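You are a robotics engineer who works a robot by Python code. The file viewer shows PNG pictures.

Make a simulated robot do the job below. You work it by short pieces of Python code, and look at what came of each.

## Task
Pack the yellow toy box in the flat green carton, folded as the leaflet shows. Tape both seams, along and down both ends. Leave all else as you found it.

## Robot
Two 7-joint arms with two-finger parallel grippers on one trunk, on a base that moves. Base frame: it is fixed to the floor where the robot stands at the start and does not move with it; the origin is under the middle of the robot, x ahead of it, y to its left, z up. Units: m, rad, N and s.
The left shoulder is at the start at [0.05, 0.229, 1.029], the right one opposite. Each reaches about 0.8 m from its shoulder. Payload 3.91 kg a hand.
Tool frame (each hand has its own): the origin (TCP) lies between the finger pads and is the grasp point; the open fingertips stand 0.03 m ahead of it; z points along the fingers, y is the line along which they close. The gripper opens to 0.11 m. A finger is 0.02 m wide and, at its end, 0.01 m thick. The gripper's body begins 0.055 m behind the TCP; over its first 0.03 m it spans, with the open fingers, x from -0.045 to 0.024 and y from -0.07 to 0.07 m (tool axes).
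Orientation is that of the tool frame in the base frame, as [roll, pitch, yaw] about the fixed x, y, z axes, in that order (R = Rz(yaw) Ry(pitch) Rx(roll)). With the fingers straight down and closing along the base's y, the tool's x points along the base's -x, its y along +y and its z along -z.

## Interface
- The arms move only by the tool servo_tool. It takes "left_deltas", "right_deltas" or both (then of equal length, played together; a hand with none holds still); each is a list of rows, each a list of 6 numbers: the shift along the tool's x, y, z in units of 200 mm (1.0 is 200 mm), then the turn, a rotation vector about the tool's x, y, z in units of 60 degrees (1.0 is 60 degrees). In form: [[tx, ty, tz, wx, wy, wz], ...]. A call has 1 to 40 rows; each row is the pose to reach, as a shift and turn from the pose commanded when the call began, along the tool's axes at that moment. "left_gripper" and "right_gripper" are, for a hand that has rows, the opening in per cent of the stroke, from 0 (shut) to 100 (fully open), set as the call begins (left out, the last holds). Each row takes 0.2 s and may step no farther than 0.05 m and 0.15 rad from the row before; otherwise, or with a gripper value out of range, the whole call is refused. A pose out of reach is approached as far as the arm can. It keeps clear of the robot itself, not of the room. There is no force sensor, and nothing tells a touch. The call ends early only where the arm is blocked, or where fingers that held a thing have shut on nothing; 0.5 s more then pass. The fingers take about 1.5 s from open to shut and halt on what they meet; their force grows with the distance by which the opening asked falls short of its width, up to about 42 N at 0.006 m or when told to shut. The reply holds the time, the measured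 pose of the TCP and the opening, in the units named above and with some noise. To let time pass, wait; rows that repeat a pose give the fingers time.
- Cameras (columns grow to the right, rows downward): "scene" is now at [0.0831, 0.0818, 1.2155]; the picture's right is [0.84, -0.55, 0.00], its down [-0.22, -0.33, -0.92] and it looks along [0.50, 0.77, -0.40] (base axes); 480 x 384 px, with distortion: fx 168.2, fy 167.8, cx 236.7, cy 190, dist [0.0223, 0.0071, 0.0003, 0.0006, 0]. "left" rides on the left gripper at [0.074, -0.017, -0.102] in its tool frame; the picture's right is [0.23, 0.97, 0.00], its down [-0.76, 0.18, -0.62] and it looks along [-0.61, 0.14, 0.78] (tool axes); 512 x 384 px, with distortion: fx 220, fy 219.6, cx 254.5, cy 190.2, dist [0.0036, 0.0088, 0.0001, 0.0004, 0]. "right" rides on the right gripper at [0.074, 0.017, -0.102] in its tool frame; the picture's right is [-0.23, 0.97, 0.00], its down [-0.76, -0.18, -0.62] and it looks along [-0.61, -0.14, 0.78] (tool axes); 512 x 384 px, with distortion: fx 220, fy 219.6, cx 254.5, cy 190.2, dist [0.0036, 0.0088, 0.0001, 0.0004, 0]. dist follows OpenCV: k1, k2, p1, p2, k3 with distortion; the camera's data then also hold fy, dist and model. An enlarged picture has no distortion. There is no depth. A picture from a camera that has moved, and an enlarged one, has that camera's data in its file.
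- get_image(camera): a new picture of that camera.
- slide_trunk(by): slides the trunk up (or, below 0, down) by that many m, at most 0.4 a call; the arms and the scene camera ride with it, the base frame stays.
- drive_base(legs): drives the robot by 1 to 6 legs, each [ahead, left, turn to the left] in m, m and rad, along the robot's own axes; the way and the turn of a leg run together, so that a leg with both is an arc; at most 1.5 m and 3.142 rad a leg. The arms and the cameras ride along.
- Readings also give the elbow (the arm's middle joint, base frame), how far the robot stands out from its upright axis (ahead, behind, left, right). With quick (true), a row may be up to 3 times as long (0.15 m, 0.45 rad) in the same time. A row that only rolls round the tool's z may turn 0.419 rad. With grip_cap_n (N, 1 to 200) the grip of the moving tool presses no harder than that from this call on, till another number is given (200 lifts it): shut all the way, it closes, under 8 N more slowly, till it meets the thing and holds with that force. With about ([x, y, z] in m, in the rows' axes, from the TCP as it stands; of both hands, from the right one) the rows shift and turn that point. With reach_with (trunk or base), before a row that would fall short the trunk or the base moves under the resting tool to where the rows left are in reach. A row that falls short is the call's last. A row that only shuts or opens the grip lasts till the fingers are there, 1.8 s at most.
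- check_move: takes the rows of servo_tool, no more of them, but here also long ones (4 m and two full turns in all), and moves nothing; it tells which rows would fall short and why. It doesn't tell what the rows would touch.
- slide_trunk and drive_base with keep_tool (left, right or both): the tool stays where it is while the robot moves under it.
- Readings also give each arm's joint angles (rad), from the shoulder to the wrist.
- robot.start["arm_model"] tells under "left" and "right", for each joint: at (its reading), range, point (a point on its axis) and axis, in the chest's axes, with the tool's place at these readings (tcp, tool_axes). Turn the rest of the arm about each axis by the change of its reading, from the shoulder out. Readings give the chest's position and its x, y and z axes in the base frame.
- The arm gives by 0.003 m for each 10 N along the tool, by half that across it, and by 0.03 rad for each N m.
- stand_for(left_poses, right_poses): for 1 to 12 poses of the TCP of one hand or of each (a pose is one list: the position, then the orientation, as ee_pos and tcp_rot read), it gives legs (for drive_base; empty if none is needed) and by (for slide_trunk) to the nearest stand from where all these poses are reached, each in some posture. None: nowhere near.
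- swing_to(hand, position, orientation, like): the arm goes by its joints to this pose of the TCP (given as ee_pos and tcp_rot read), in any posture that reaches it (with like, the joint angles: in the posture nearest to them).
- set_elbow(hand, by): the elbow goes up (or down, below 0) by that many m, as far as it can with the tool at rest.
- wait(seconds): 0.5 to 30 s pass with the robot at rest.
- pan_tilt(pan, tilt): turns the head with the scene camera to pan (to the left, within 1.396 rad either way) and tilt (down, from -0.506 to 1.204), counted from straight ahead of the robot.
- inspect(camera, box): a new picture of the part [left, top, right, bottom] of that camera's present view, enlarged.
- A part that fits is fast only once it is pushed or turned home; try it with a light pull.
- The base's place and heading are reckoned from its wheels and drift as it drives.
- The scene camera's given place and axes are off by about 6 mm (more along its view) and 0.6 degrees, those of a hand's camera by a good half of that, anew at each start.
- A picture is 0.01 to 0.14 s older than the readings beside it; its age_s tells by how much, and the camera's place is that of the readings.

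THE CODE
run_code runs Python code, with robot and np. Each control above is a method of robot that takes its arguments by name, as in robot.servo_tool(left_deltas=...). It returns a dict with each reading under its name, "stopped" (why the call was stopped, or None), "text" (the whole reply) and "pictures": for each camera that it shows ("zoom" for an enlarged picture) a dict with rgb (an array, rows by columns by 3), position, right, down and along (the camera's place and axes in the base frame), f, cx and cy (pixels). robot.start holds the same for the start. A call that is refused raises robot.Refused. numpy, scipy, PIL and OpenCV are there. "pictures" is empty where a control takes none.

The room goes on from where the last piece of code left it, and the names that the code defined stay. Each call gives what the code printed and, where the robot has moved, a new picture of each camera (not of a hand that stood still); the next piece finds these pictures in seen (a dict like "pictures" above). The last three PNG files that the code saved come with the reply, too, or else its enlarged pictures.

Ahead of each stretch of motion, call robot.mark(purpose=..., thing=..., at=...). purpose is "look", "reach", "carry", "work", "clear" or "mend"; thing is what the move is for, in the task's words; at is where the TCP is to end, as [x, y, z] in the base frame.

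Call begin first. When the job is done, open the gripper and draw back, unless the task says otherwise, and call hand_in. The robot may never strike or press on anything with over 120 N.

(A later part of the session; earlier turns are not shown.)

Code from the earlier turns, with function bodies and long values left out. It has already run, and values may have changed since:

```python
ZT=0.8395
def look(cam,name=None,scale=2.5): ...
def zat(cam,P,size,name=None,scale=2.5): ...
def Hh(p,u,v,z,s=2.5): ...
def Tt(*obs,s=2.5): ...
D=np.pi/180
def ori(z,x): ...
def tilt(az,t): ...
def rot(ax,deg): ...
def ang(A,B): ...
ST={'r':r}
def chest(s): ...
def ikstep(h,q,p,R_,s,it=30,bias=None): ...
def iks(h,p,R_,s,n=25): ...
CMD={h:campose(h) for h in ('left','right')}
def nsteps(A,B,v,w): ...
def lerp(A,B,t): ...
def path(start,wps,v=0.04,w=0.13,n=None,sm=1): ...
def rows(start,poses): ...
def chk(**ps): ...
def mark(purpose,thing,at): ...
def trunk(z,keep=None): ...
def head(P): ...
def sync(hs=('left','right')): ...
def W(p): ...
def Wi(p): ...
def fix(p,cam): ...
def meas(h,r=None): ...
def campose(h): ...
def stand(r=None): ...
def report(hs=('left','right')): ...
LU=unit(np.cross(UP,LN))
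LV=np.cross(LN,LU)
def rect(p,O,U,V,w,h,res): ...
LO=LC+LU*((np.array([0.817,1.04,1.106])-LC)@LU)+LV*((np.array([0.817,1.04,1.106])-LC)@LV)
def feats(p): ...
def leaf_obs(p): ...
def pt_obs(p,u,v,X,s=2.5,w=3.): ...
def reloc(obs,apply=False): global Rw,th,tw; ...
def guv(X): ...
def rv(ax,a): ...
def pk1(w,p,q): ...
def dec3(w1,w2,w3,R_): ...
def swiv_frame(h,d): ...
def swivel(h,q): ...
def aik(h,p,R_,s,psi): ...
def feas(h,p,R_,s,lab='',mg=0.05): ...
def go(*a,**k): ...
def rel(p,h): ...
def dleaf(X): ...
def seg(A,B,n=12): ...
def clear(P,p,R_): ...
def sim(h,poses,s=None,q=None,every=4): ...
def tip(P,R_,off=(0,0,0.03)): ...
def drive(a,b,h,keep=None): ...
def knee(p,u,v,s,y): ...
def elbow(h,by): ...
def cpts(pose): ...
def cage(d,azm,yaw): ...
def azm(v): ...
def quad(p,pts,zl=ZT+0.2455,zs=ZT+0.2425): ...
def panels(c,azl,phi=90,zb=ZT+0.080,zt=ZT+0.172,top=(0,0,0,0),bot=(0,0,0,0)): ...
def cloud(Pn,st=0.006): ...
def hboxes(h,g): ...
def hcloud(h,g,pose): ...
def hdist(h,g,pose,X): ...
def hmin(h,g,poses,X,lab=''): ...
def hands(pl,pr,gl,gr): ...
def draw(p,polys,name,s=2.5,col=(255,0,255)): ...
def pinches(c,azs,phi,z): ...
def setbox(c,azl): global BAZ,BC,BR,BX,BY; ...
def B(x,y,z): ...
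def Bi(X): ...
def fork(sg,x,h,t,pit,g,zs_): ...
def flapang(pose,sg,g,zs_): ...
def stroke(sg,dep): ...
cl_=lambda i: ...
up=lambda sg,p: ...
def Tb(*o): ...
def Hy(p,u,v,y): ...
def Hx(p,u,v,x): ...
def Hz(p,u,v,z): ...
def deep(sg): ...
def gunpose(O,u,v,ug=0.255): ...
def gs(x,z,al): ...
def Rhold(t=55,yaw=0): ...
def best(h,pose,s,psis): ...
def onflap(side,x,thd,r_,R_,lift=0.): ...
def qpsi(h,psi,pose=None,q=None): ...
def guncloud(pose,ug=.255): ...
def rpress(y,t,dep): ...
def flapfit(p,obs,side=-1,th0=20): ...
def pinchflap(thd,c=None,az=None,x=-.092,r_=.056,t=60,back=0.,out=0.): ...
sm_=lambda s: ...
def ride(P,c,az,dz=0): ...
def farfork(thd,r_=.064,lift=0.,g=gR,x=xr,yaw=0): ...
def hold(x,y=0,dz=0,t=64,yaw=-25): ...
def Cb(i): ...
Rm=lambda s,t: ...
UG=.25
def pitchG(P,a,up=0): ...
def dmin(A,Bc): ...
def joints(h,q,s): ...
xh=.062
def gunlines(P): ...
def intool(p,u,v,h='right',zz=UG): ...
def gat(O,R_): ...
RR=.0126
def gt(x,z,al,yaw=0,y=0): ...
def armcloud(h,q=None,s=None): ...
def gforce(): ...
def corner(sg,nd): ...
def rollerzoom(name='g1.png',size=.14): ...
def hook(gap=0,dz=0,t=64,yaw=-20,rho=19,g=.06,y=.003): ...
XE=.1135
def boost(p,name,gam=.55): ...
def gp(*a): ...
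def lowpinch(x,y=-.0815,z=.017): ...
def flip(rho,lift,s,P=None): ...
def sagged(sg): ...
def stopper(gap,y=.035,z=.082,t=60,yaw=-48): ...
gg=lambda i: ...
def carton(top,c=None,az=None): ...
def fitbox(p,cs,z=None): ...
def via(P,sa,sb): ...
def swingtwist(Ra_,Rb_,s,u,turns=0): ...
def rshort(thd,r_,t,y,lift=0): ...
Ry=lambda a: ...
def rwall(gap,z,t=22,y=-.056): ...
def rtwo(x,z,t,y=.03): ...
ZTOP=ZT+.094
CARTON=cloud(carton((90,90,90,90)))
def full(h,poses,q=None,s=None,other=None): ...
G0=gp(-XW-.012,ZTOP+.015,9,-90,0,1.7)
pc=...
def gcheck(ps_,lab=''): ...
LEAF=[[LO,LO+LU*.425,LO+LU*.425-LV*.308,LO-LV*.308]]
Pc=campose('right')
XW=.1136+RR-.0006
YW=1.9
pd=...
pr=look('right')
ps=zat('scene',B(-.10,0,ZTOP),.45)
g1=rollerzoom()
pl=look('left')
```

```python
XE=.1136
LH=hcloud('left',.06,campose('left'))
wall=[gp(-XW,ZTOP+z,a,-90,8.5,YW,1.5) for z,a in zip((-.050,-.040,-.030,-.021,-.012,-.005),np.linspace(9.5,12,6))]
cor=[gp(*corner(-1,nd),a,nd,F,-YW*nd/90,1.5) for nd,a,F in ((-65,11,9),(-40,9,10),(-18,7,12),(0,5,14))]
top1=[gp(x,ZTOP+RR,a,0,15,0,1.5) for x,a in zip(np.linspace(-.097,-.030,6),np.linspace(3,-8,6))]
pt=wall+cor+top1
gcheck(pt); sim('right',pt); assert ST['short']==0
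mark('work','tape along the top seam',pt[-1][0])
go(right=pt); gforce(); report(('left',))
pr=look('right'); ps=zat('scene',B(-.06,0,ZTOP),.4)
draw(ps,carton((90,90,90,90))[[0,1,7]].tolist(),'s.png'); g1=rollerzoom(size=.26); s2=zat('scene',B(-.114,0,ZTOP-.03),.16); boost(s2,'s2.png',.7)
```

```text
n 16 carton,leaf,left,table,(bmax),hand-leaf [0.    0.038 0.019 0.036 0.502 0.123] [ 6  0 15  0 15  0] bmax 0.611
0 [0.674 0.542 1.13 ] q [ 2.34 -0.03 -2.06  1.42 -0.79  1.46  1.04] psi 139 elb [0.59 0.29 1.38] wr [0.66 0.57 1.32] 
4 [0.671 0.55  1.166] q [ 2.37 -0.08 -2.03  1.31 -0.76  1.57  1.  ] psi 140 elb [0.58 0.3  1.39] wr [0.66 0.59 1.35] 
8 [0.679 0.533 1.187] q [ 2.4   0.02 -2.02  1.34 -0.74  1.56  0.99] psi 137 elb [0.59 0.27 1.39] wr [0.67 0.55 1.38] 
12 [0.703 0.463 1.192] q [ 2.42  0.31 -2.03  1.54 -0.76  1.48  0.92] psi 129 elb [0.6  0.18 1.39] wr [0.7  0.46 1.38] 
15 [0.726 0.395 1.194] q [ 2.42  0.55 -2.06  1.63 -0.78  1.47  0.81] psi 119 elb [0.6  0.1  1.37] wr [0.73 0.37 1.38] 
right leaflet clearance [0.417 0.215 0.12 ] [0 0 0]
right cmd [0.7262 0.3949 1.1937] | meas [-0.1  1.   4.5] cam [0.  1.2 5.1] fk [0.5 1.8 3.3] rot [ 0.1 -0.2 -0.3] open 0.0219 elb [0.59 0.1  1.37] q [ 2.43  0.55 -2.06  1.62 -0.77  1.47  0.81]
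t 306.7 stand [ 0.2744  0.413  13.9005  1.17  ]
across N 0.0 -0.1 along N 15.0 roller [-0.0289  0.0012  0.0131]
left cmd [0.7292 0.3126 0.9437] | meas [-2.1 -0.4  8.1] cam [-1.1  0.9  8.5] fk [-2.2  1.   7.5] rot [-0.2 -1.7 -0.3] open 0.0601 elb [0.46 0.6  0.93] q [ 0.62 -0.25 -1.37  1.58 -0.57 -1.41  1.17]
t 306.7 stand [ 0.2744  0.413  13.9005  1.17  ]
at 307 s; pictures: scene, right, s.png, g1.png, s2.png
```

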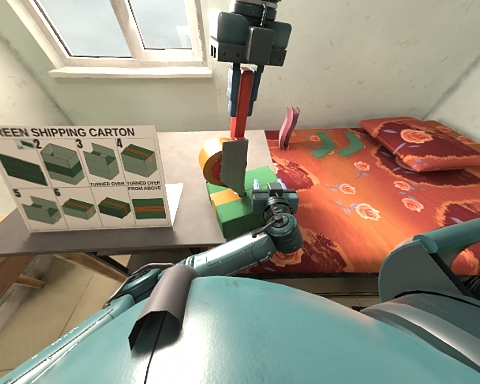

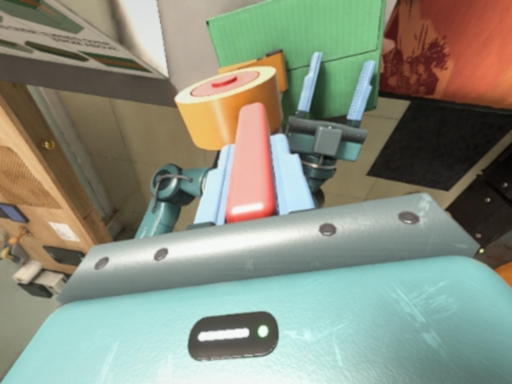

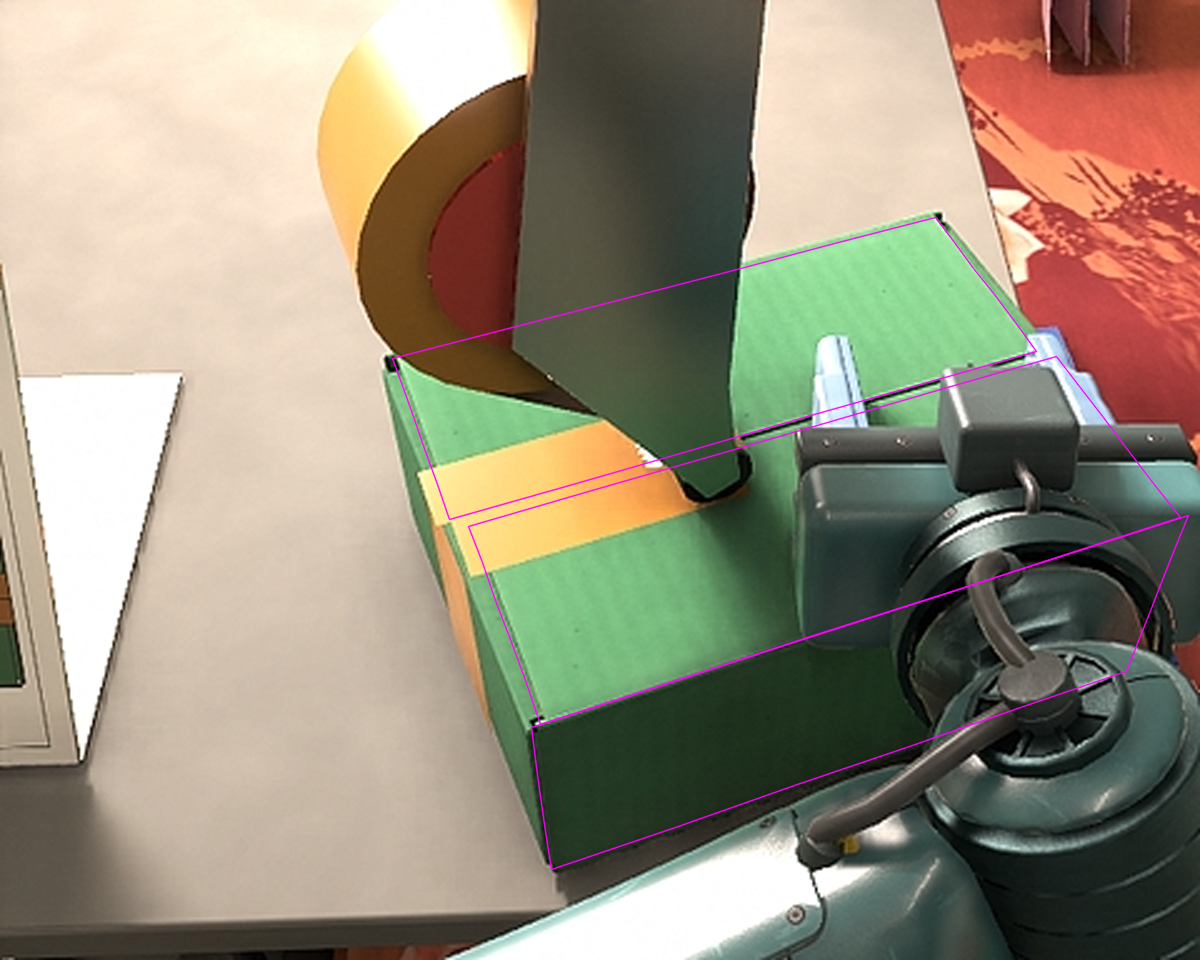

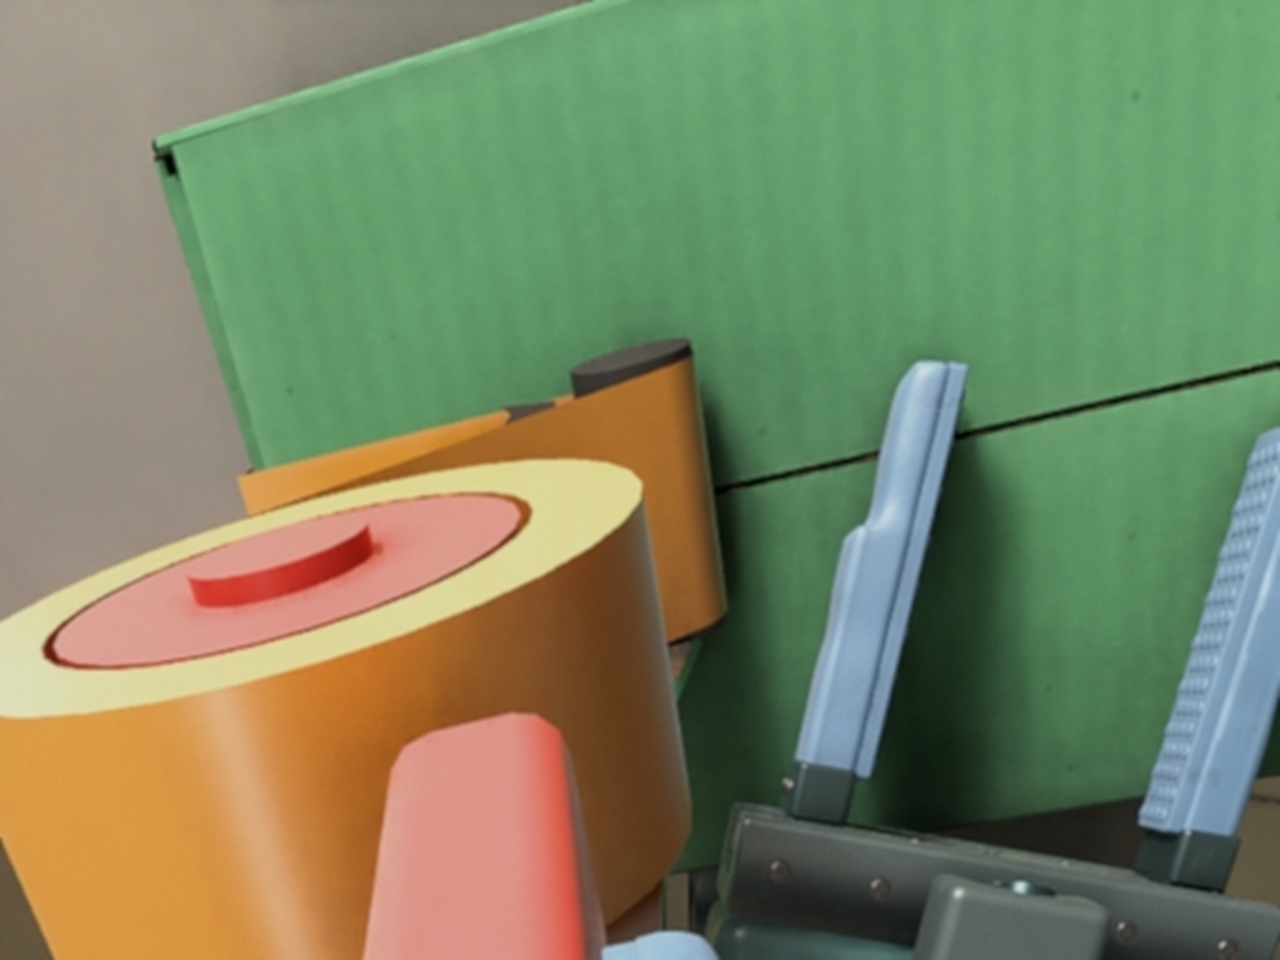

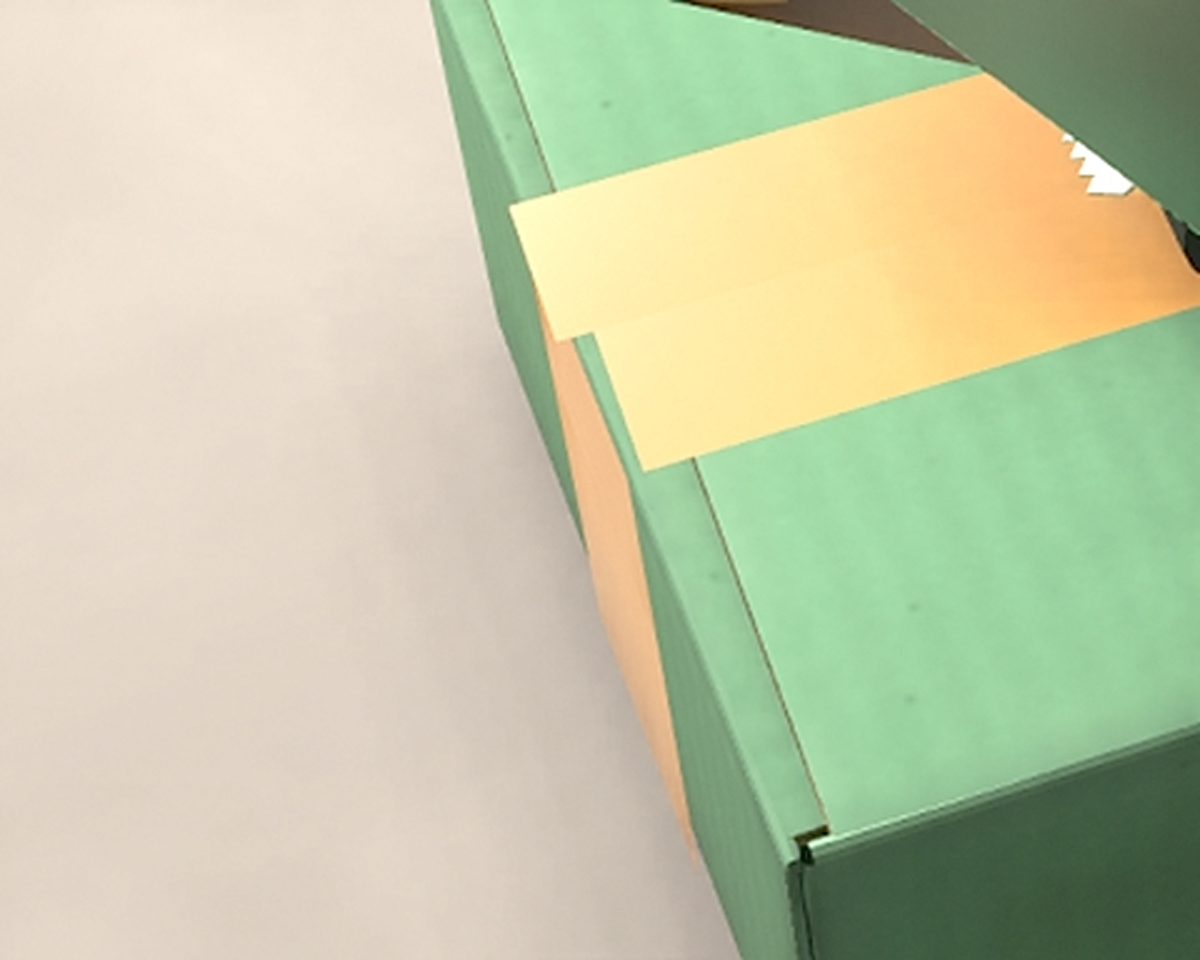

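```python
print('wall tape top',Hx(s2,628,473,-.1140),Hx(s2,697,868,-.1140))
def gunfull(pose):
    u=-pose[1][:,2]; w=pose[1][:,0]; v=np.cross(u,w); O=pose[0]-UG*u-.032*v
    poly=np.array([[-.008,-.005],[-.008,.008],[.075,.075],[.182,.073],[.182,.02],[.03,-.005]])
    e=np.vstack([np.linspace(a,b,14) for a,b in zip(poly,np.roll(poly,-1,0))]+[np.linspace([0,0],[.18,.045],20)])
    pl_=O+e[:,:1]*u+e[:,1:]*v-.031*w
    ro=np.vstack([O+.0126*np.cos(t)*u+.0126*np.sin(t)*v+k*w for t in np.linspace(0,6.28,12) for k in np.linspace(-.028,.028,8)]+[O+a*u+.026*v+k*w for a in (.008,.025) for k in np.linspace(-.028,.028,8)])
    return np.vstack([guncloud(pose,UG),pl_,ro])
HK=hook(.0005,-.003)
for dy in (1,-1): print('finger',(Bi(HK[0]+HK[1]@[.01,dy*.03,.03])-[0,0,ZTOP]).round(4),(Bi(HK[0]+HK[1]@[-.01,dy*.04,.03])-[0,0,ZTOP]).round(4))
for x_,a in ((-.03,-8),(-.02,-12),(-.01,-16),(0,-19),(.01,-22),(.02,-25)):
    hmin('left',.06,[hook(.008,.012),hook(.002,.003),HK],gunfull(gt(x_,ZTOP+RR,a)),str((x_,a)))
hmin('left',.06,[hook(.008,.012),hook(.002,.003),HK],CARTON,'carton'); print('table',hcloud('left',.06,HK)[:,2].min()-ZT,'leaf',dleaf(hcloud('left',.06,HK)).min())
```

```text
wall tape top [-0.114  -0.0312  0.1051] [-0.114  -0.0291  0.0101]
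finger [-0.1141  0.003  -0.0206] [-0.1268  0.0149 -0.0065]
finger [-0.0579 -0.0084 -0.003 ] [-0.0518 -0.0002  0.0169]
(-0.03, -8) left {'f+': (63, 0), 'f-': (0, 1), 'F+': (55, 0), 'F-': (0, 2), 'body': (31, 0), 'side': (37, 1), 'wrist': (61, 1), 'cam': (105, 1)}
(-0.02, -12) left {'f+': (75, 0), 'f-': (10, 1), 'F+': (69, 0), 'F-': (11, 2), 'body': (34, 0), 'side': (40, 1), 'wrist': (64, 1), 'cam': (108, 1)}
(-0.01, -16) left {'f+': (88, 0), 'f-': (21, 1), 'F+': (84, 0), 'F-': (22, 2), 'body': (37, 0), 'side': (46, 1), 'wrist': (68, 1), 'cam': (113, 1)}
(0, -19) left {'f+': (100, 0), 'f-': (32, 1), 'F+': (97, 0), 'F-': (33, 2), 'body': (39, 0), 'side': (55, 1), 'wrist': (72, 1), 'cam': (118, 1)}
(0.01, -22) left {'f+': (111, 1), 'f-': (43, 1), 'F+': (111, 0), 'F-': (43, 2), 'body': (44, 0), 'side': (67, 1), 'wrist': (80, 1), 'cam': (124, 1)}
(0.02, -25) left {'f+': (122, 1), 'f-': (54, 2), 'F+': (125, 0), 'F-': (54, 2), 'body': (53, 0), 'side': (80, 1), 'wrist': (90, 1), 'cam': (131, 2)}
carton left {'f+': (3, 2), 'f-': (0, 2), 'F+': (12, 2), 'F-': (9, 2), 'body': (13, 2), 'side': (63, 2), 'wrist': (51, 2), 'cam': (44, 2)}
table 0.05201721487924538 leaf 0.11841442736992712
at 307 s; pictures: none, as the robot has not moved
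```

```python
H0=CMD['left']; HP=hook(.008,.012)
pl_=[hold(xh,0,-.001)]+path(hold(xh,0,-.001),[hold(xh,-.008,.010),hold(.052,-.062,.016),hold(-.01,-.082,.02),hook(.002,.030,y=-.065),HP],v=.032)
n=len(pl_); print(n)
xs=np.r_[[-.03]*2,np.linspace(-.03,.005,n-1)[1:]]; als=np.r_[[-8]*2,np.linspace(-8,-21,n-1)[1:]]
pr_=[gp(x,ZTOP+RR,a,0,17,0,1.5) for x,a in zip(xs,als)]
hmin('left',.06,pl_,lambda i:gunfull(gt(xs[i],ZTOP+RR,als[i])),'gun'); hmin('left',.06,pl_[1:],CARTON,'carton'); hands(pl_,pr_,.06,.022)
ql=sim('left',pl_+[HK],every=3); assert ST['short']==0; qr=sim('right',pr_); chk(left=pl_,right=pr_)
```

```text
11
gun left {'f+': (18, 3), 'f-': (31, 8), 'F+': (20, 0), 'F-': (39, 9), 'body': (14, 0), 'side': (52, 0), 'wrist': (58, 0), 'cam': (92, 0)}
carton left {'f+': (9, 8), 'f-': (10, 0), 'F+': (18, 0), 'F-': (18, 0), 'body': (25, 0), 'side': (78, 0), 'wrist': (62, 0), 'cam': (49, 9)}
hand-hand left {'f+': (188, 2), 'f-': (197, 6), 'F+': (182, 1), 'F-': (198, 6), 'body': (166, 1), 'side': (151, 0), 'wrist': (160, 0), 'cam': (254, 0)}
0 [0.729 0.313 0.952] q [ 0.62 -0.27 -1.35  1.57 -0.55 -1.42  1.15] psi 34 elb [0.46 0.59 0.93] wr [0.55 0.32 1.02] 
3 [0.658 0.32  0.97 ] q [ 0.55 -0.23 -1.45  1.81 -0.62 -1.62  1.1 ] psi 32 elb [0.44 0.6  0.92] wr [0.48 0.32 1.04] 
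6 [0.623 0.392 0.975] q [ 0.47 -0.03 -1.41  2.12 -0.62 -1.7   1.14] psi 28 elb [0.41 0.65 0.9 ] wr [0.45 0.4  1.05] 
9 [0.654 0.451 0.966] q [ 0.44  0.12 -1.22  2.2  -0.46 -1.59  1.23] psi 28 elb [0.4  0.7  0.89] wr [0.48 0.46 1.05] 
11 [0.682 0.455 0.943] q [ 0.45  0.14 -1.18  2.1  -0.43 -1.47  1.26] psi 30 elb [0.4  0.71 0.89] wr [0.51 0.46 1.03] 
left leaflet clearance [0.158 0.173 0.127] [ 0  0 10]
0 [0.726 0.395 1.193] q [ 2.42  0.55 -2.07  1.63 -0.78  1.47  0.81] psi 120 elb [0.59 0.1  1.37] wr [0.73 0.37 1.38] 
4 [0.737 0.364 1.192] q [ 2.42  0.67 -2.07  1.65 -0.78  1.47  0.74] psi 114 elb [0.59 0.07 1.35] wr [0.75 0.33 1.38] 
8 [0.75  0.323 1.188] q [ 2.4   0.82 -2.08  1.65 -0.77  1.48  0.64] psi 108 elb [0.58 0.03 1.33] wr [0.77 0.27 1.37] 
10 [0.757 0.303 1.184] q [ 2.39  0.88 -2.09  1.64 -0.77  1.49  0.58] psi 105 elb [0.58 0.02 1.32] wr [0.78 0.24 1.36] 
right leaflet clearance [0.518 0.328 0.219] [0 0 0]
left left hand would fall short: row 6 (row 6: the arm would meet the robot's body; short by 0.008 m and 0.017 rad; another posture of the arm reaches the last pose; with reach_with the robot looks for a place from which the rows are in reach)
right every row is in reach
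at 307 s; pictures: scene
```

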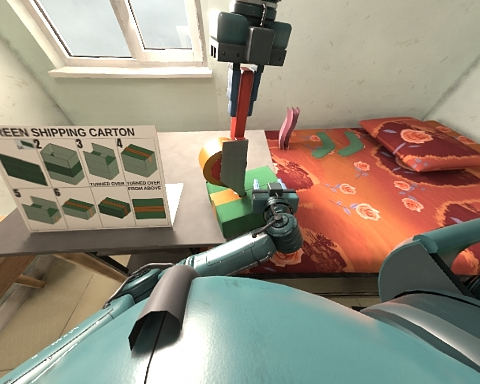

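```python
pl_=[hold(xh,0,-.001)]+path(hold(xh,0,-.001),[hold(xh,-.008,.010),hold(.052,-.060,.016,68,-22),hold(-.01,-.074,.02,65,-30),hook(.002,.030,yaw=-29,y=-.052),HP],v=.032)
n=len(pl_); print(n)
xs=np.r_[[-.03]*2,np.linspace(-.03,.005,n-1)[1:]]; als=np.r_[[-8]*2,np.linspace(-8,-21,n-1)[1:]]
pr_=[gp(x,ZTOP+RR,a,0,17,0,1.5) for x,a in zip(xs,als)]
dl=[lerp(a,b,s) for a,b in zip(pl_,pl_[1:]) for s in (0,.33,.67)]; dx=np.interp(np.arange(len(dl))/3,np.arange(n),xs); da=np.interp(np.arange(len(dl))/3,np.arange(n),als)
hmin('left',.06,dl,lambda i:gunfull(gt(dx[i],ZTOP+RR,da[i])),'gun'); hmin('left',.06,dl[3:],CARTON,'carton')
ql=sim('left',pl_+[HK],every=3); assert ST['short']==0; chk(left=pl_+[HK],right=pr_)
```

```text
10
gun left {'f+': (11, 9), 'f-': (29, 22), 'F+': (20, 0), 'F-': (39, 25), 'body': (14, 0), 'side': (52, 0), 'wrist': (58, 0), 'cam': (92, 0)}
carton left {'f+': (8, 20), 'f-': (10, 0), 'F+': (19, 0), 'F-': (19, 0), 'body': (26, 0), 'side': (79, 0), 'wrist': (63, 0), 'cam': (58, 23)}
0 [0.729 0.313 0.952] q [ 0.62 -0.27 -1.35  1.57 -0.55 -1.42  1.15] psi 34 elb [0.46 0.59 0.93] wr [0.55 0.32 1.02] 
3 [0.658 0.328 0.972] q [ 0.56 -0.17 -1.4   1.89 -0.5  -1.58  1.02] psi 32 elb [0.44 0.62 0.92] wr [0.48 0.35 1.05] 
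6 [0.63  0.412 0.976] q [ 0.47  0.09 -1.29  2.24 -0.4  -1.57  1.07] psi 30 elb [0.41 0.69 0.9 ] wr [0.46 0.44 1.06] 
9 [0.679 0.462 0.958] q [ 0.45  0.14 -1.15  2.14 -0.41 -1.5   1.21] psi 29 elb [0.4  0.7  0.89] wr [0.51 0.47 1.04] 
10 [0.682 0.455 0.943] q [ 0.43  0.13 -1.17  2.1  -0.44 -1.46  1.24] psi 28 elb [0.4  0.7  0.89] wr [0.51 0.46 1.03] 
left leaflet clearance [0.158 0.173 0.127] [0 0 9]
left every row is in reach
right every row is in reach
at 307 s; pictures: scene
```

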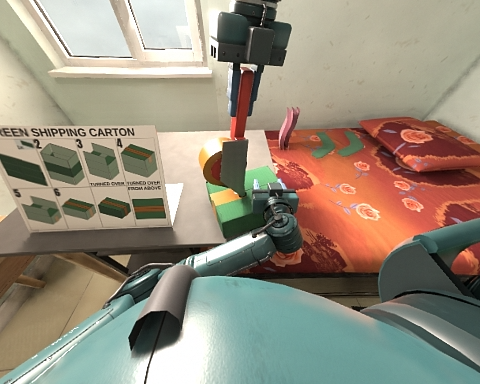

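```python
pl_=[hold(xh,0,-.001),hold(xh,-.008,.009),hold(.06,-.038,.013,69,-21),hold(.045,-.064,.016,67,-24),hold(.013,-.072,.018,66,-28),hold(-.022,-.072,.02,65,-30),lerp(hold(-.022,-.072,.022,65,-30),hook(.002,.032,yaw=-29,y=-.052),.55),hook(.004,.030,yaw=-28,y=-.044),hook(.008,.021,yaw=-24,y=-.02),HP]
n=len(pl_)
xs=np.r_[[-.03]*3,np.linspace(-.03,.005,n-2)[1:]]; als=np.r_[[-8]*3,np.linspace(-8,-21,n-2)[1:]]
pr_=[gp(x,ZTOP+RR,a,0,17,0,1.5) for x,a in zip(xs,als)]
dl=[lerp(a,b,s) for a,b in zip(pl_,pl_[1:]) for s in (0,.33,.67)]; dx=np.interp(np.arange(len(dl))/3,np.arange(n),xs); da=np.interp(np.arange(len(dl))/3,np.arange(n),als)
hmin('left',.06,dl,lambda i:gunfull(gt(dx[i],ZTOP+RR,da[i])),'gun'); hmin('left',.06,dl[3:],CARTON,'carton')
t=robot.check_move(left_deltas=rows(CMD['left'],pl_))['text']; print(t); assert 'every row' in t
assert min(min(hdist('left',.06,p,gunfull(gt(dx[i],ZTOP+RR,da[i]))).values()) for i,p in enumerate(dl))>.012
assert min(min(hdist('left',.06,p,CARTON).values()) for p in dl[3:])>.007
mark('work','tape along the top seam',pr_[-1][0])
go(left=pl_,right=pr_); gforce()
pl=look('left'); ps=zat('scene',B(-.02,0,ZTOP),.42)
draw(ps,carton((90,90,90,90))[[0,1,7]].tolist(),'s.png'); g1=rollerzoom(None,size=.34); draw(g1,carton((90,90,90,90))[[1,7]].tolist(),'g1.png'); draw(pl,carton((90,90,90,90))[[0,9]].tolist(),'l.png')
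```

```text
gun left {'f+': (14, 11), 'f-': (31, 22), 'F+': (20, 0), 'F-': (38, 25), 'body': (14, 0), 'side': (52, 0), 'wrist': (58, 0), 'cam': (92, 0)}
carton left {'f+': (10, 0), 'f-': (10, 0), 'F+': (18, 0), 'F-': (18, 0), 'body': (24, 0), 'side': (75, 0), 'wrist': (48, 0), 'cam': (43, 0)}
every row is in reach
Traceback (most recent call last):
  File "code166", line 11, in <module>
    go(left=pl_,right=pr_); gforce()
    ~~^^^^^^^^^^^^^^^^^^^^
  File "code25", line 7, in go
    with contextlib.redirect_stdout(f): _go(*a,**k)
                                        ~~~^^^^^^^^
  File "code16", line 83, in go
    r=robot.servo_tool(**a,**kw); ST['r']=r
Refused: row 7 steps farther than a row can; nothing moved
at 307 s; pictures: scene
```

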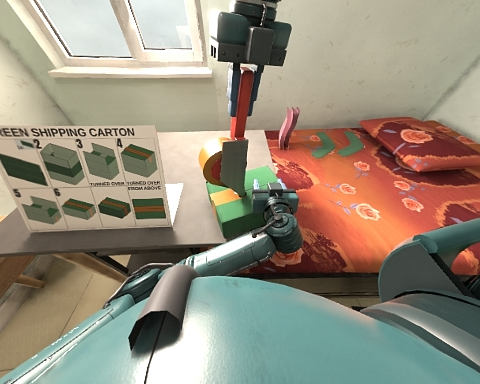

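```python
A_,B_=hold(-.022,-.072,.022,65,-30),hook(.002,.032,yaw=-29,y=-.052)
pl_=pl_[:6]+[lerp(A_,B_,.37),lerp(A_,B_,.72)]+pl_[7:]
print([(round(np.linalg.norm(a[0]-b[0]),3),round(ang(a[1],b[1]),3)) for a,b in zip([CMD['left']]+pl_,pl_)])
n=len(pl_)
xs=np.r_[[-.03]*3,np.linspace(-.03,.005,n-2)[1:]]; als=np.r_[[-8]*3,np.linspace(-8,-21,n-2)[1:]]
pr_=[gp(x,ZTOP+RR,a,0,17,0,1.5) for x,a in zip(xs,als)]
t=robot.check_move(left_deltas=rows(CMD['left'],pl_))['text']; print(t); assert 'every row' in t
mark('work','tape along the top seam',pr_[-1][0])
go(left=pl_,right=pr_); gforce()
pl=look('left'); ps=zat('scene',B(-.02,0,ZTOP),.42)
draw(ps,carton((90,90,90,90))[[0,1,7]].tolist(),'s.png'); g1=rollerzoom(None,size=.34); draw(g1,carton((90,90,90,90))[[1,7]].tolist(),'g1.png'); draw(pl,carton((90,90,90,90))[[0,9]].tolist(),'l.png')
```

```text
[(np.float64(0.008), 0.0), (np.float64(0.013), 0.0), (np.float64(0.03), 0.025), (np.float64(0.03), 0.063), (np.float64(0.034), 0.072), (np.float64(0.036), 0.039), (np.float64(0.026), 0.126), (np.float64(0.025), 0.119), (np.float64(0.024), 0.105), (np.float64(0.027), 0.07), (np.float64(0.026), 0.07)]
every row is in reach
left cmd [0.6793 0.4624 0.9584] | meas [-1.7  0.3  1.6] cam [-1.5  0.2  0.4] fk [-1.9  1.8  0.6] rot [-0.2  0.   0.3] open 0.0601 elb [0.4  0.71 0.9 ] q [ 0.45  0.14 -1.15  2.15 -0.41 -1.51  1.22]
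right cmd [0.757  0.303  1.1845] | meas [ 1.9 -0.1  4.5] cam [ 1.6 -0.8  6.1] fk [0.7 1.9 4.4] rot [ 1.   0.2 -0.4] open 0.0219 elb [0.58 0.01 1.32] q [ 2.38  0.88 -2.06  1.63 -0.76  1.49  0.58]
t 309.3 stand [ 0.2744  0.413  13.9005  1.1696]
across N 2.3 2.4 along N 18.0 roller [0.0095 0.0022 0.013 ]
at 309 s; pictures: scene, right, left, s.png, g1.png, l.png
```

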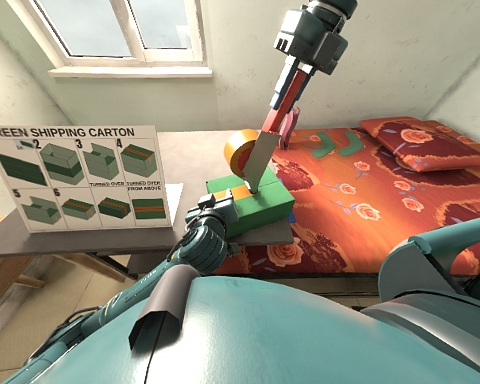

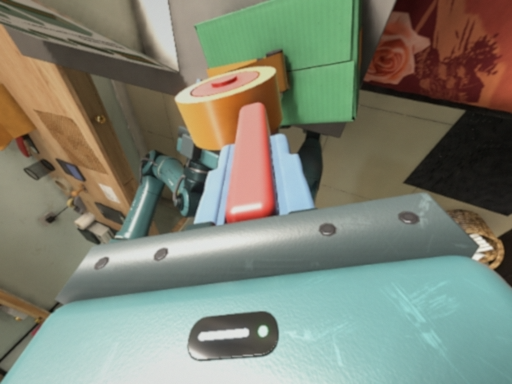

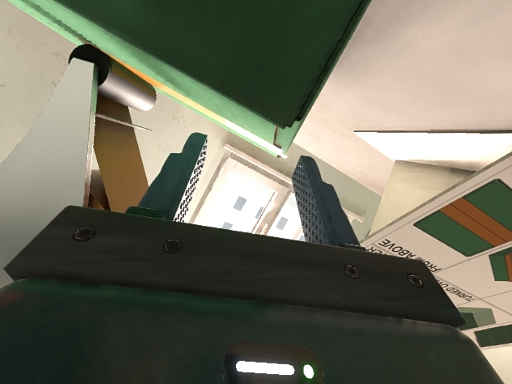

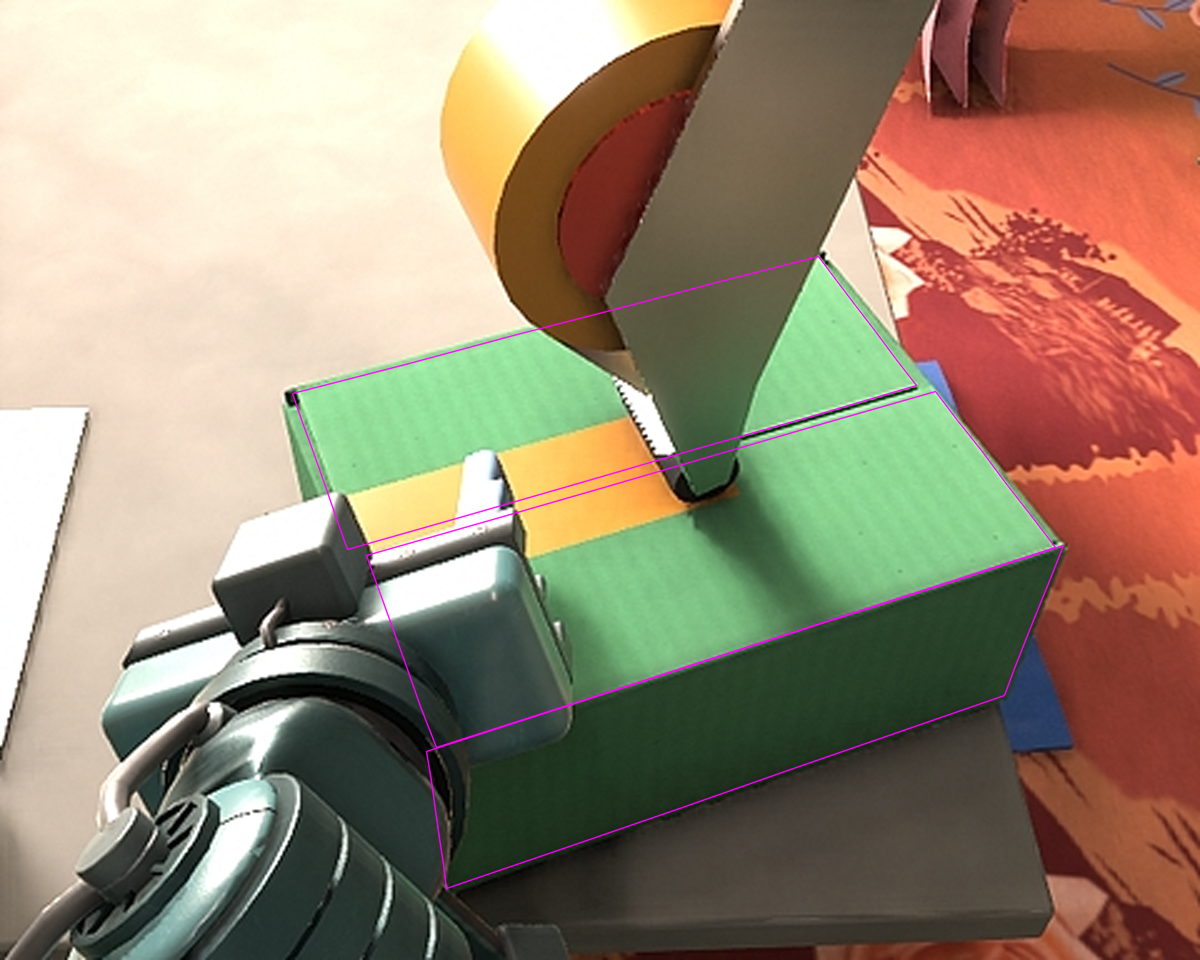

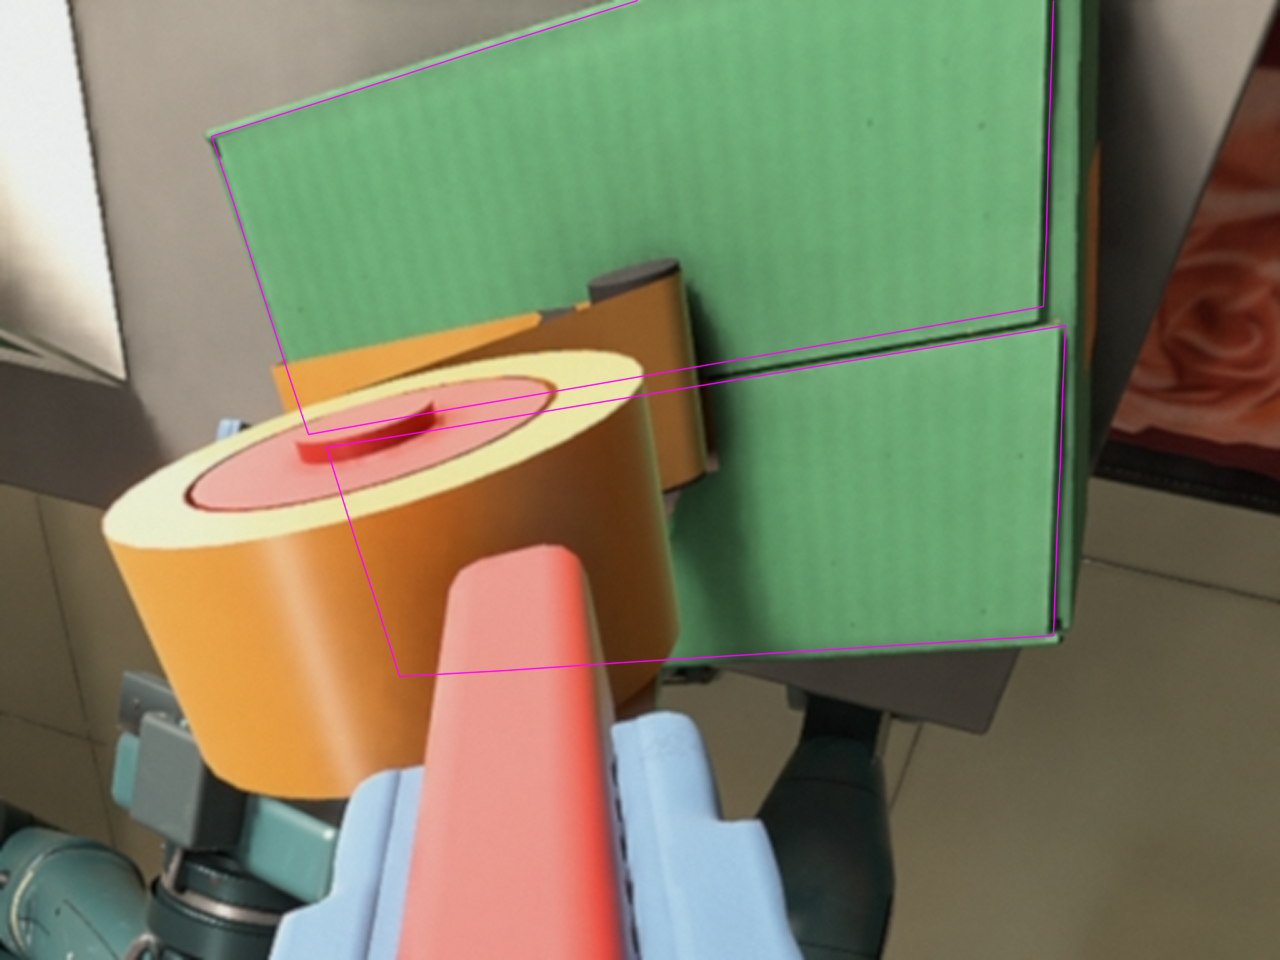

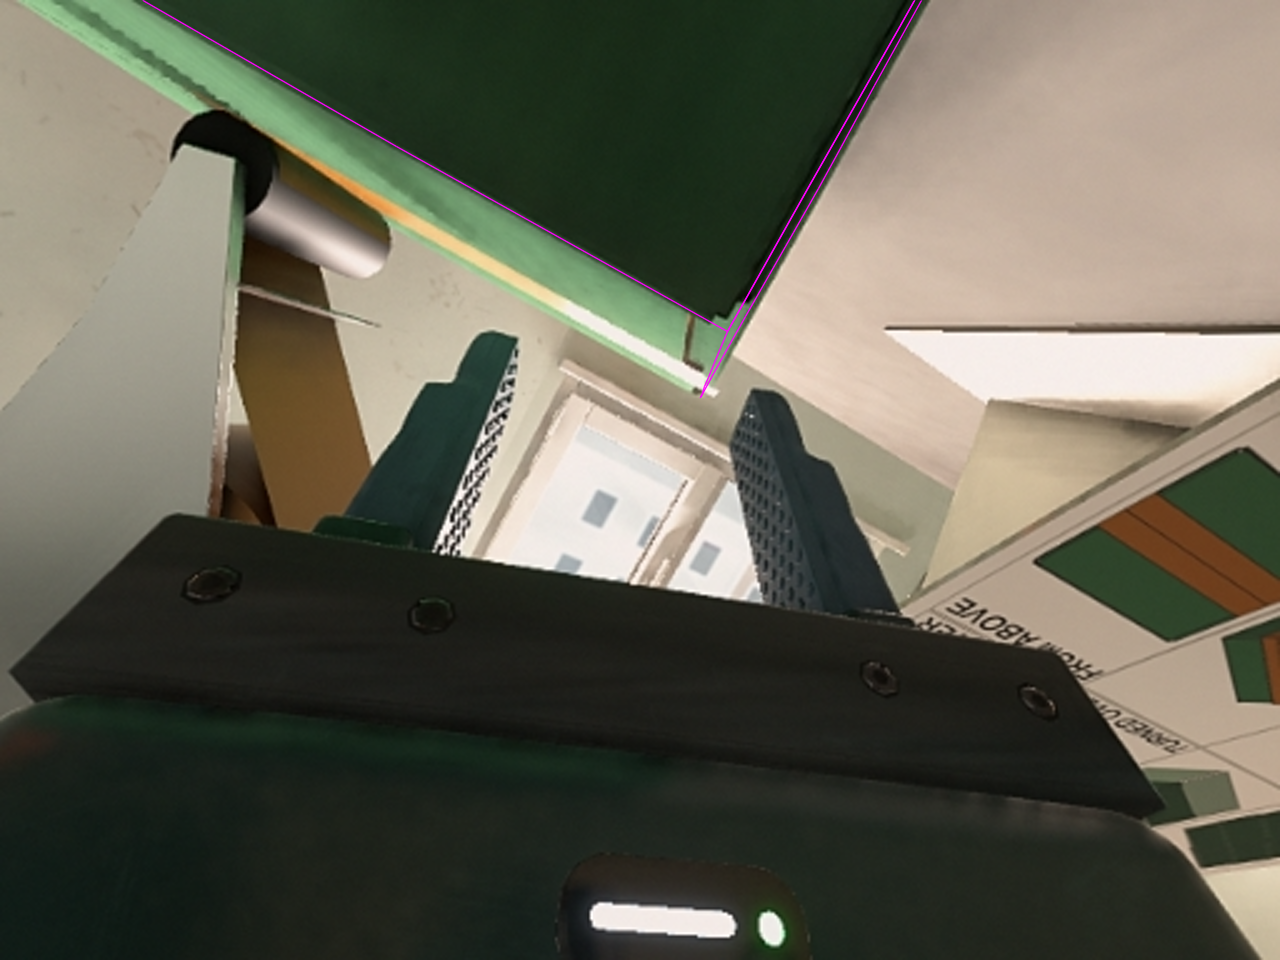

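```python
e=[Bi(Hh(g1,u,v,ZTOP-.005))[:2] for u,v in ((1080,2),(1077,330),(1070,622))]; print('right wall top',np.round(e,4),np.arctan2(e[2][0]-e[0][0],e[0][1]-e[2][1])/D)
print('seam',[Bi(Hh(g1,u,v,ZTOP+.0005))[:2].round(4) for u,v in ((705,378),(1035,323))],'flap ends',[Bi(Hh(g1,u,v,ZTOP+.0005))[:2].round(4) for u,v in ((1040,319),(1059,324))])
top2=[gp(x,ZTOP+RR,a,0,F,0,1) for x,a,F in zip(np.linspace(.009,.098,9),np.linspace(-21.5,-43,9),np.linspace(17,14,9))]
cor=[gp(*corner(1,nd),a,nd,F,YW*nd/90,1) for nd,a,F in ((0,-45,14),(25,-48,12.5),(50,-51,12),(72,-53,11.5),(90,-54,11.5))]
rw=[gp(XW,ZTOP+z,a,90,11.5,YW,1) for z,a in zip((-.012,-.021,-.030,-.040,-.050,-.057),(-54.5,-55,-55,-55,-55,-55))]
pt=top2+cor+rw
print([(round(np.linalg.norm(a[0]-b[0]),3)) for a,b in zip([CMD['right']]+pt,pt)])
sim('right',pt,every=2); chk(right=pt,left=[hook(.004,.004),HK]+[HK]*(len(pt)-2))
```

```text
right wall top [[ 0.1114  0.0586]
 [ 0.1138 -0.0051]
 [ 0.1155 -0.0801]] 1.7270490090099426
seam [array([ 0.0209, -0.0006]), array([ 0.1045, -0.0008])] flap ends [array([ 0.1056, -0.0001]), array([ 0.1099, -0.0019])]
[np.float64(0.005), np.float64(0.024), np.float64(0.023), np.float64(0.023), np.float64(0.023), np.float64(0.023), np.float64(0.023), np.float64(0.022), np.float64(0.022), np.float64(0.019), np.float64(0.01), np.float64(0.011), np.float64(0.007), np.float64(0.004), np.float64(0.009), np.float64(0.011), np.float64(0.009), np.float64(0.01), np.float64(0.01), np.float64(0.007)]
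0 [0.759 0.298 1.184] q [ 2.37  0.9  -2.07  1.63 -0.77  1.5   0.57] psi 103 elb [0.58 0.01 1.31] wr [0.78 0.23 1.36] 
2 [0.773 0.254 1.176] q [ 2.34  1.01 -2.08  1.57 -0.76  1.54  0.44] psi 98 elb [ 0.57 -0.01  1.29] wr [0.8  0.17 1.35] 
4 [0.788 0.211 1.166] q [ 2.3   1.1  -2.08  1.48 -0.73  1.59  0.3 ] psi 95 elb [ 0.56 -0.03  1.27] wr [0.82 0.12 1.33] 
6 [0.802 0.17  1.154] q [ 2.25  1.15 -2.09  1.35 -0.68  1.66  0.16] psi 94 elb [ 0.56 -0.04  1.25] wr [0.84 0.06 1.3 ] 
8 [0.815 0.13  1.14 ] q [ 2.17  1.16 -2.09  1.18 -0.62  1.73  0.  ] psi 95 elb [ 0.56 -0.04  1.24] wr [0.86 0.01 1.28] 
10 [0.825 0.105 1.13 ] q [ 2.09  1.14 -2.09  1.02 -0.54  1.81 -0.12] psi 98 elb [ 0.57 -0.03  1.23] wr [ 0.87 -0.03  1.26] 
12 [0.832 0.094 1.118] q [ 1.99  1.1  -2.08  0.88 -0.45  1.87 -0.22] psi 102 elb [ 0.58 -0.02  1.22] wr [ 0.88 -0.05  1.23] 
14 [0.834 0.093 1.105] q [ 1.94  1.09 -2.08  0.86 -0.42  1.88 -0.26] psi 103 elb [ 0.59 -0.02  1.22] wr [ 0.89 -0.05  1.22] 
16 [0.835 0.092 1.086] q [ 1.9   1.09 -2.09  0.85 -0.41  1.86 -0.3 ] psi 105 elb [ 0.59 -0.02  1.21] wr [ 0.89 -0.05  1.19] 
18 [0.835 0.092 1.066] q [ 1.85  1.1  -2.09  0.85 -0.4   1.83 -0.34] psi 107 elb [ 0.59 -0.02  1.2 ] wr [ 0.89 -0.05  1.17] 
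19 [0.835 0.092 1.059] q [ 1.84  1.1  -2.09  0.85 -0.4   1.82 -0.35] psi 108 elb [ 0.59 -0.02  1.2 ] wr [ 0.89 -0.05  1.17] 
right leaflet clearance [0.518 0.412 0.296] [0 0 0]
right every row is in reach
left every row is in reach
at 309 s; pictures: scene
```

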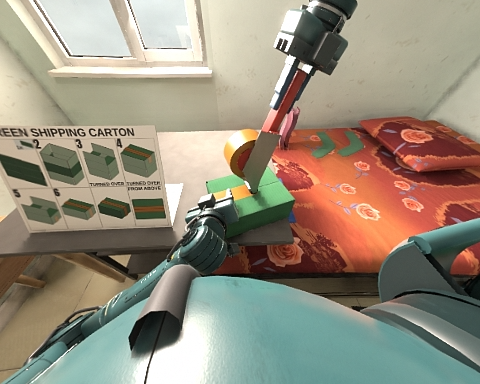

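```python
mark('work','tape along the top seam and down the right end',pt[-1][0])
go(right=pt,left=[hook(.004,.004),HK]); gforce()
pl=look('left'); ps=zat('scene',B(.03,0,ZTOP),.42)
draw(ps,carton((90,90,90,90))[[0,1,7]].tolist(),'s.png'); g1=rollerzoom(None,size=.2); boost(g1,'g1.png',.6); pr=look('right','r.png')
```

```text
STOPPED/OFF None
left cmd [0.6817 0.4553 0.9434] | meas [-3.4  9.7  4.5] cam [-2.2  9.3  2.1] fk [-2.5 11.5  1. ] rot [ 0.6 -0.3  2. ] open 0.063 elb [0.39 0.7  0.89] q [ 0.42  0.14 -1.16  2.12 -0.46 -1.49  1.24]
right cmd [0.8346 0.0918 1.0589] | meas [  0.9 -12.7  21.2] cam [  0.7 -11.6  22.2] fk [  2.  -10.6  20.8] rot [ 6.3  0.4 -0.5] open 0.0234 elb [ 0.6  -0.02  1.2 ] q [ 1.79  1.08 -2.04  0.74 -0.32  1.92 -0.37]
t 314.0 stand [ 0.2745  0.4131 13.9005  1.1707]
Traceback (most recent call last):
  File "code169", line 2, in <module>
    go(right=pt,left=[hook(.004,.004),HK]); gforce()
    ~~^^^^^^^^^^^^^^^^^^^^^^^^^^^^^^^^^^^^
  File "code25", line 7, in go
    with contextlib.redirect_stdout(f): _go(*a,**k)
                                        ~~~^^^^^^^^
  File "code16", line 90, in go
    raise RuntimeError('move ended short')
RuntimeError: move ended short
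at 314 s; pictures: scene, right, left
```

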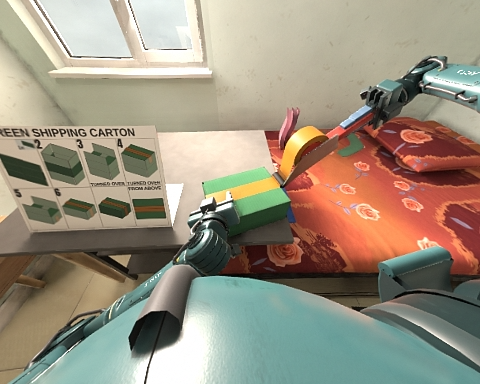

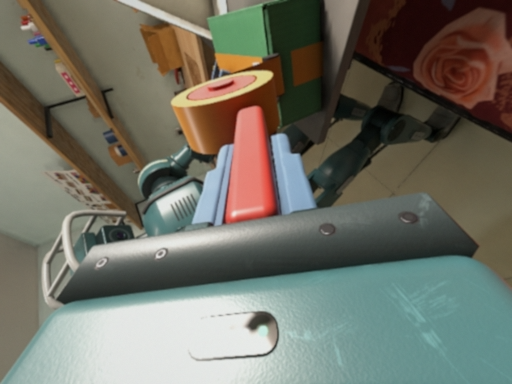

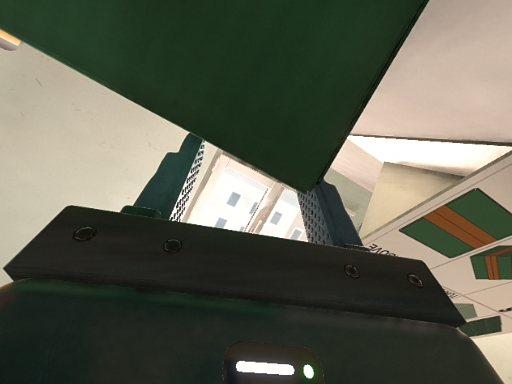

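```python
print(ST['r']['text'])
print('CMD now',CMD['right'][0],CMD['left'][0])
CMD['right']=pt[-1]; CMD['left']=HK
gforce()
pl=look('left'); ps=zat('scene',B(.06,0,ZTOP),.42)
draw(ps,carton((90,90,90,90))[[0,1,7]].tolist()+gunlines(campose('right')),'s.png'); g1=rollerzoom(None,size=.2); boost(g1,'g1.png',.6); s2=zat('scene',B(.11,0,ZTOP),.14,'s2.png')
```

```text
time: 314.0
left_ee_pos: [0.4294, 0.7064, 0.9479]
left_tcp_rot: [-2.567, 1.028, -2.053]
left_opening: 0.063
left_joint angles: [0.422, 0.145, -1.162, 2.115, -0.464, -1.491, 1.244]
left_elbow: [0.0695, 0.8062, 0.8935]
right_ee_pos: [0.7316, 0.4195, 1.0801]
right_tcp_rot: [-2.076, -0.032, 0.772]
right_opening: 0.0234
right_joint angles: [1.791, 1.08, -2.037, 0.738, -0.318, 1.92, -0.367]
right_elbow: [0.5558, 0.2326, 1.1976]
left joints allow a turn about the tool's z of: [5.411, -0.698]
right joints allow a turn about the tool's z of: [3.491, -2.793]
trunk travel left (down, up): [-0.391, 0.112]
robot x, y, heading: [0.0828, 0.4928, 0.667]
stands out: [0.573, 0.295, 0.325, 0.674]
chest position: [0.083, 0.49, 1.1707]
chest axes: [[0.7852, 0.6192, 0.003], [-0.6192, 0.7852, -0.0003], [-0.0025, -0.0016, 1.0]]
head pan, tilt: [-0.276, 0.838]
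CMD now [0.8354 0.0802 1.0811] [0.6795 0.4646 0.9455]
across N 14.1 14.2 along N 69.0 roller [ 0.1048  0.0036 -0.0022]
at 314 s; pictures: s.png, g1.png, s2.png
```

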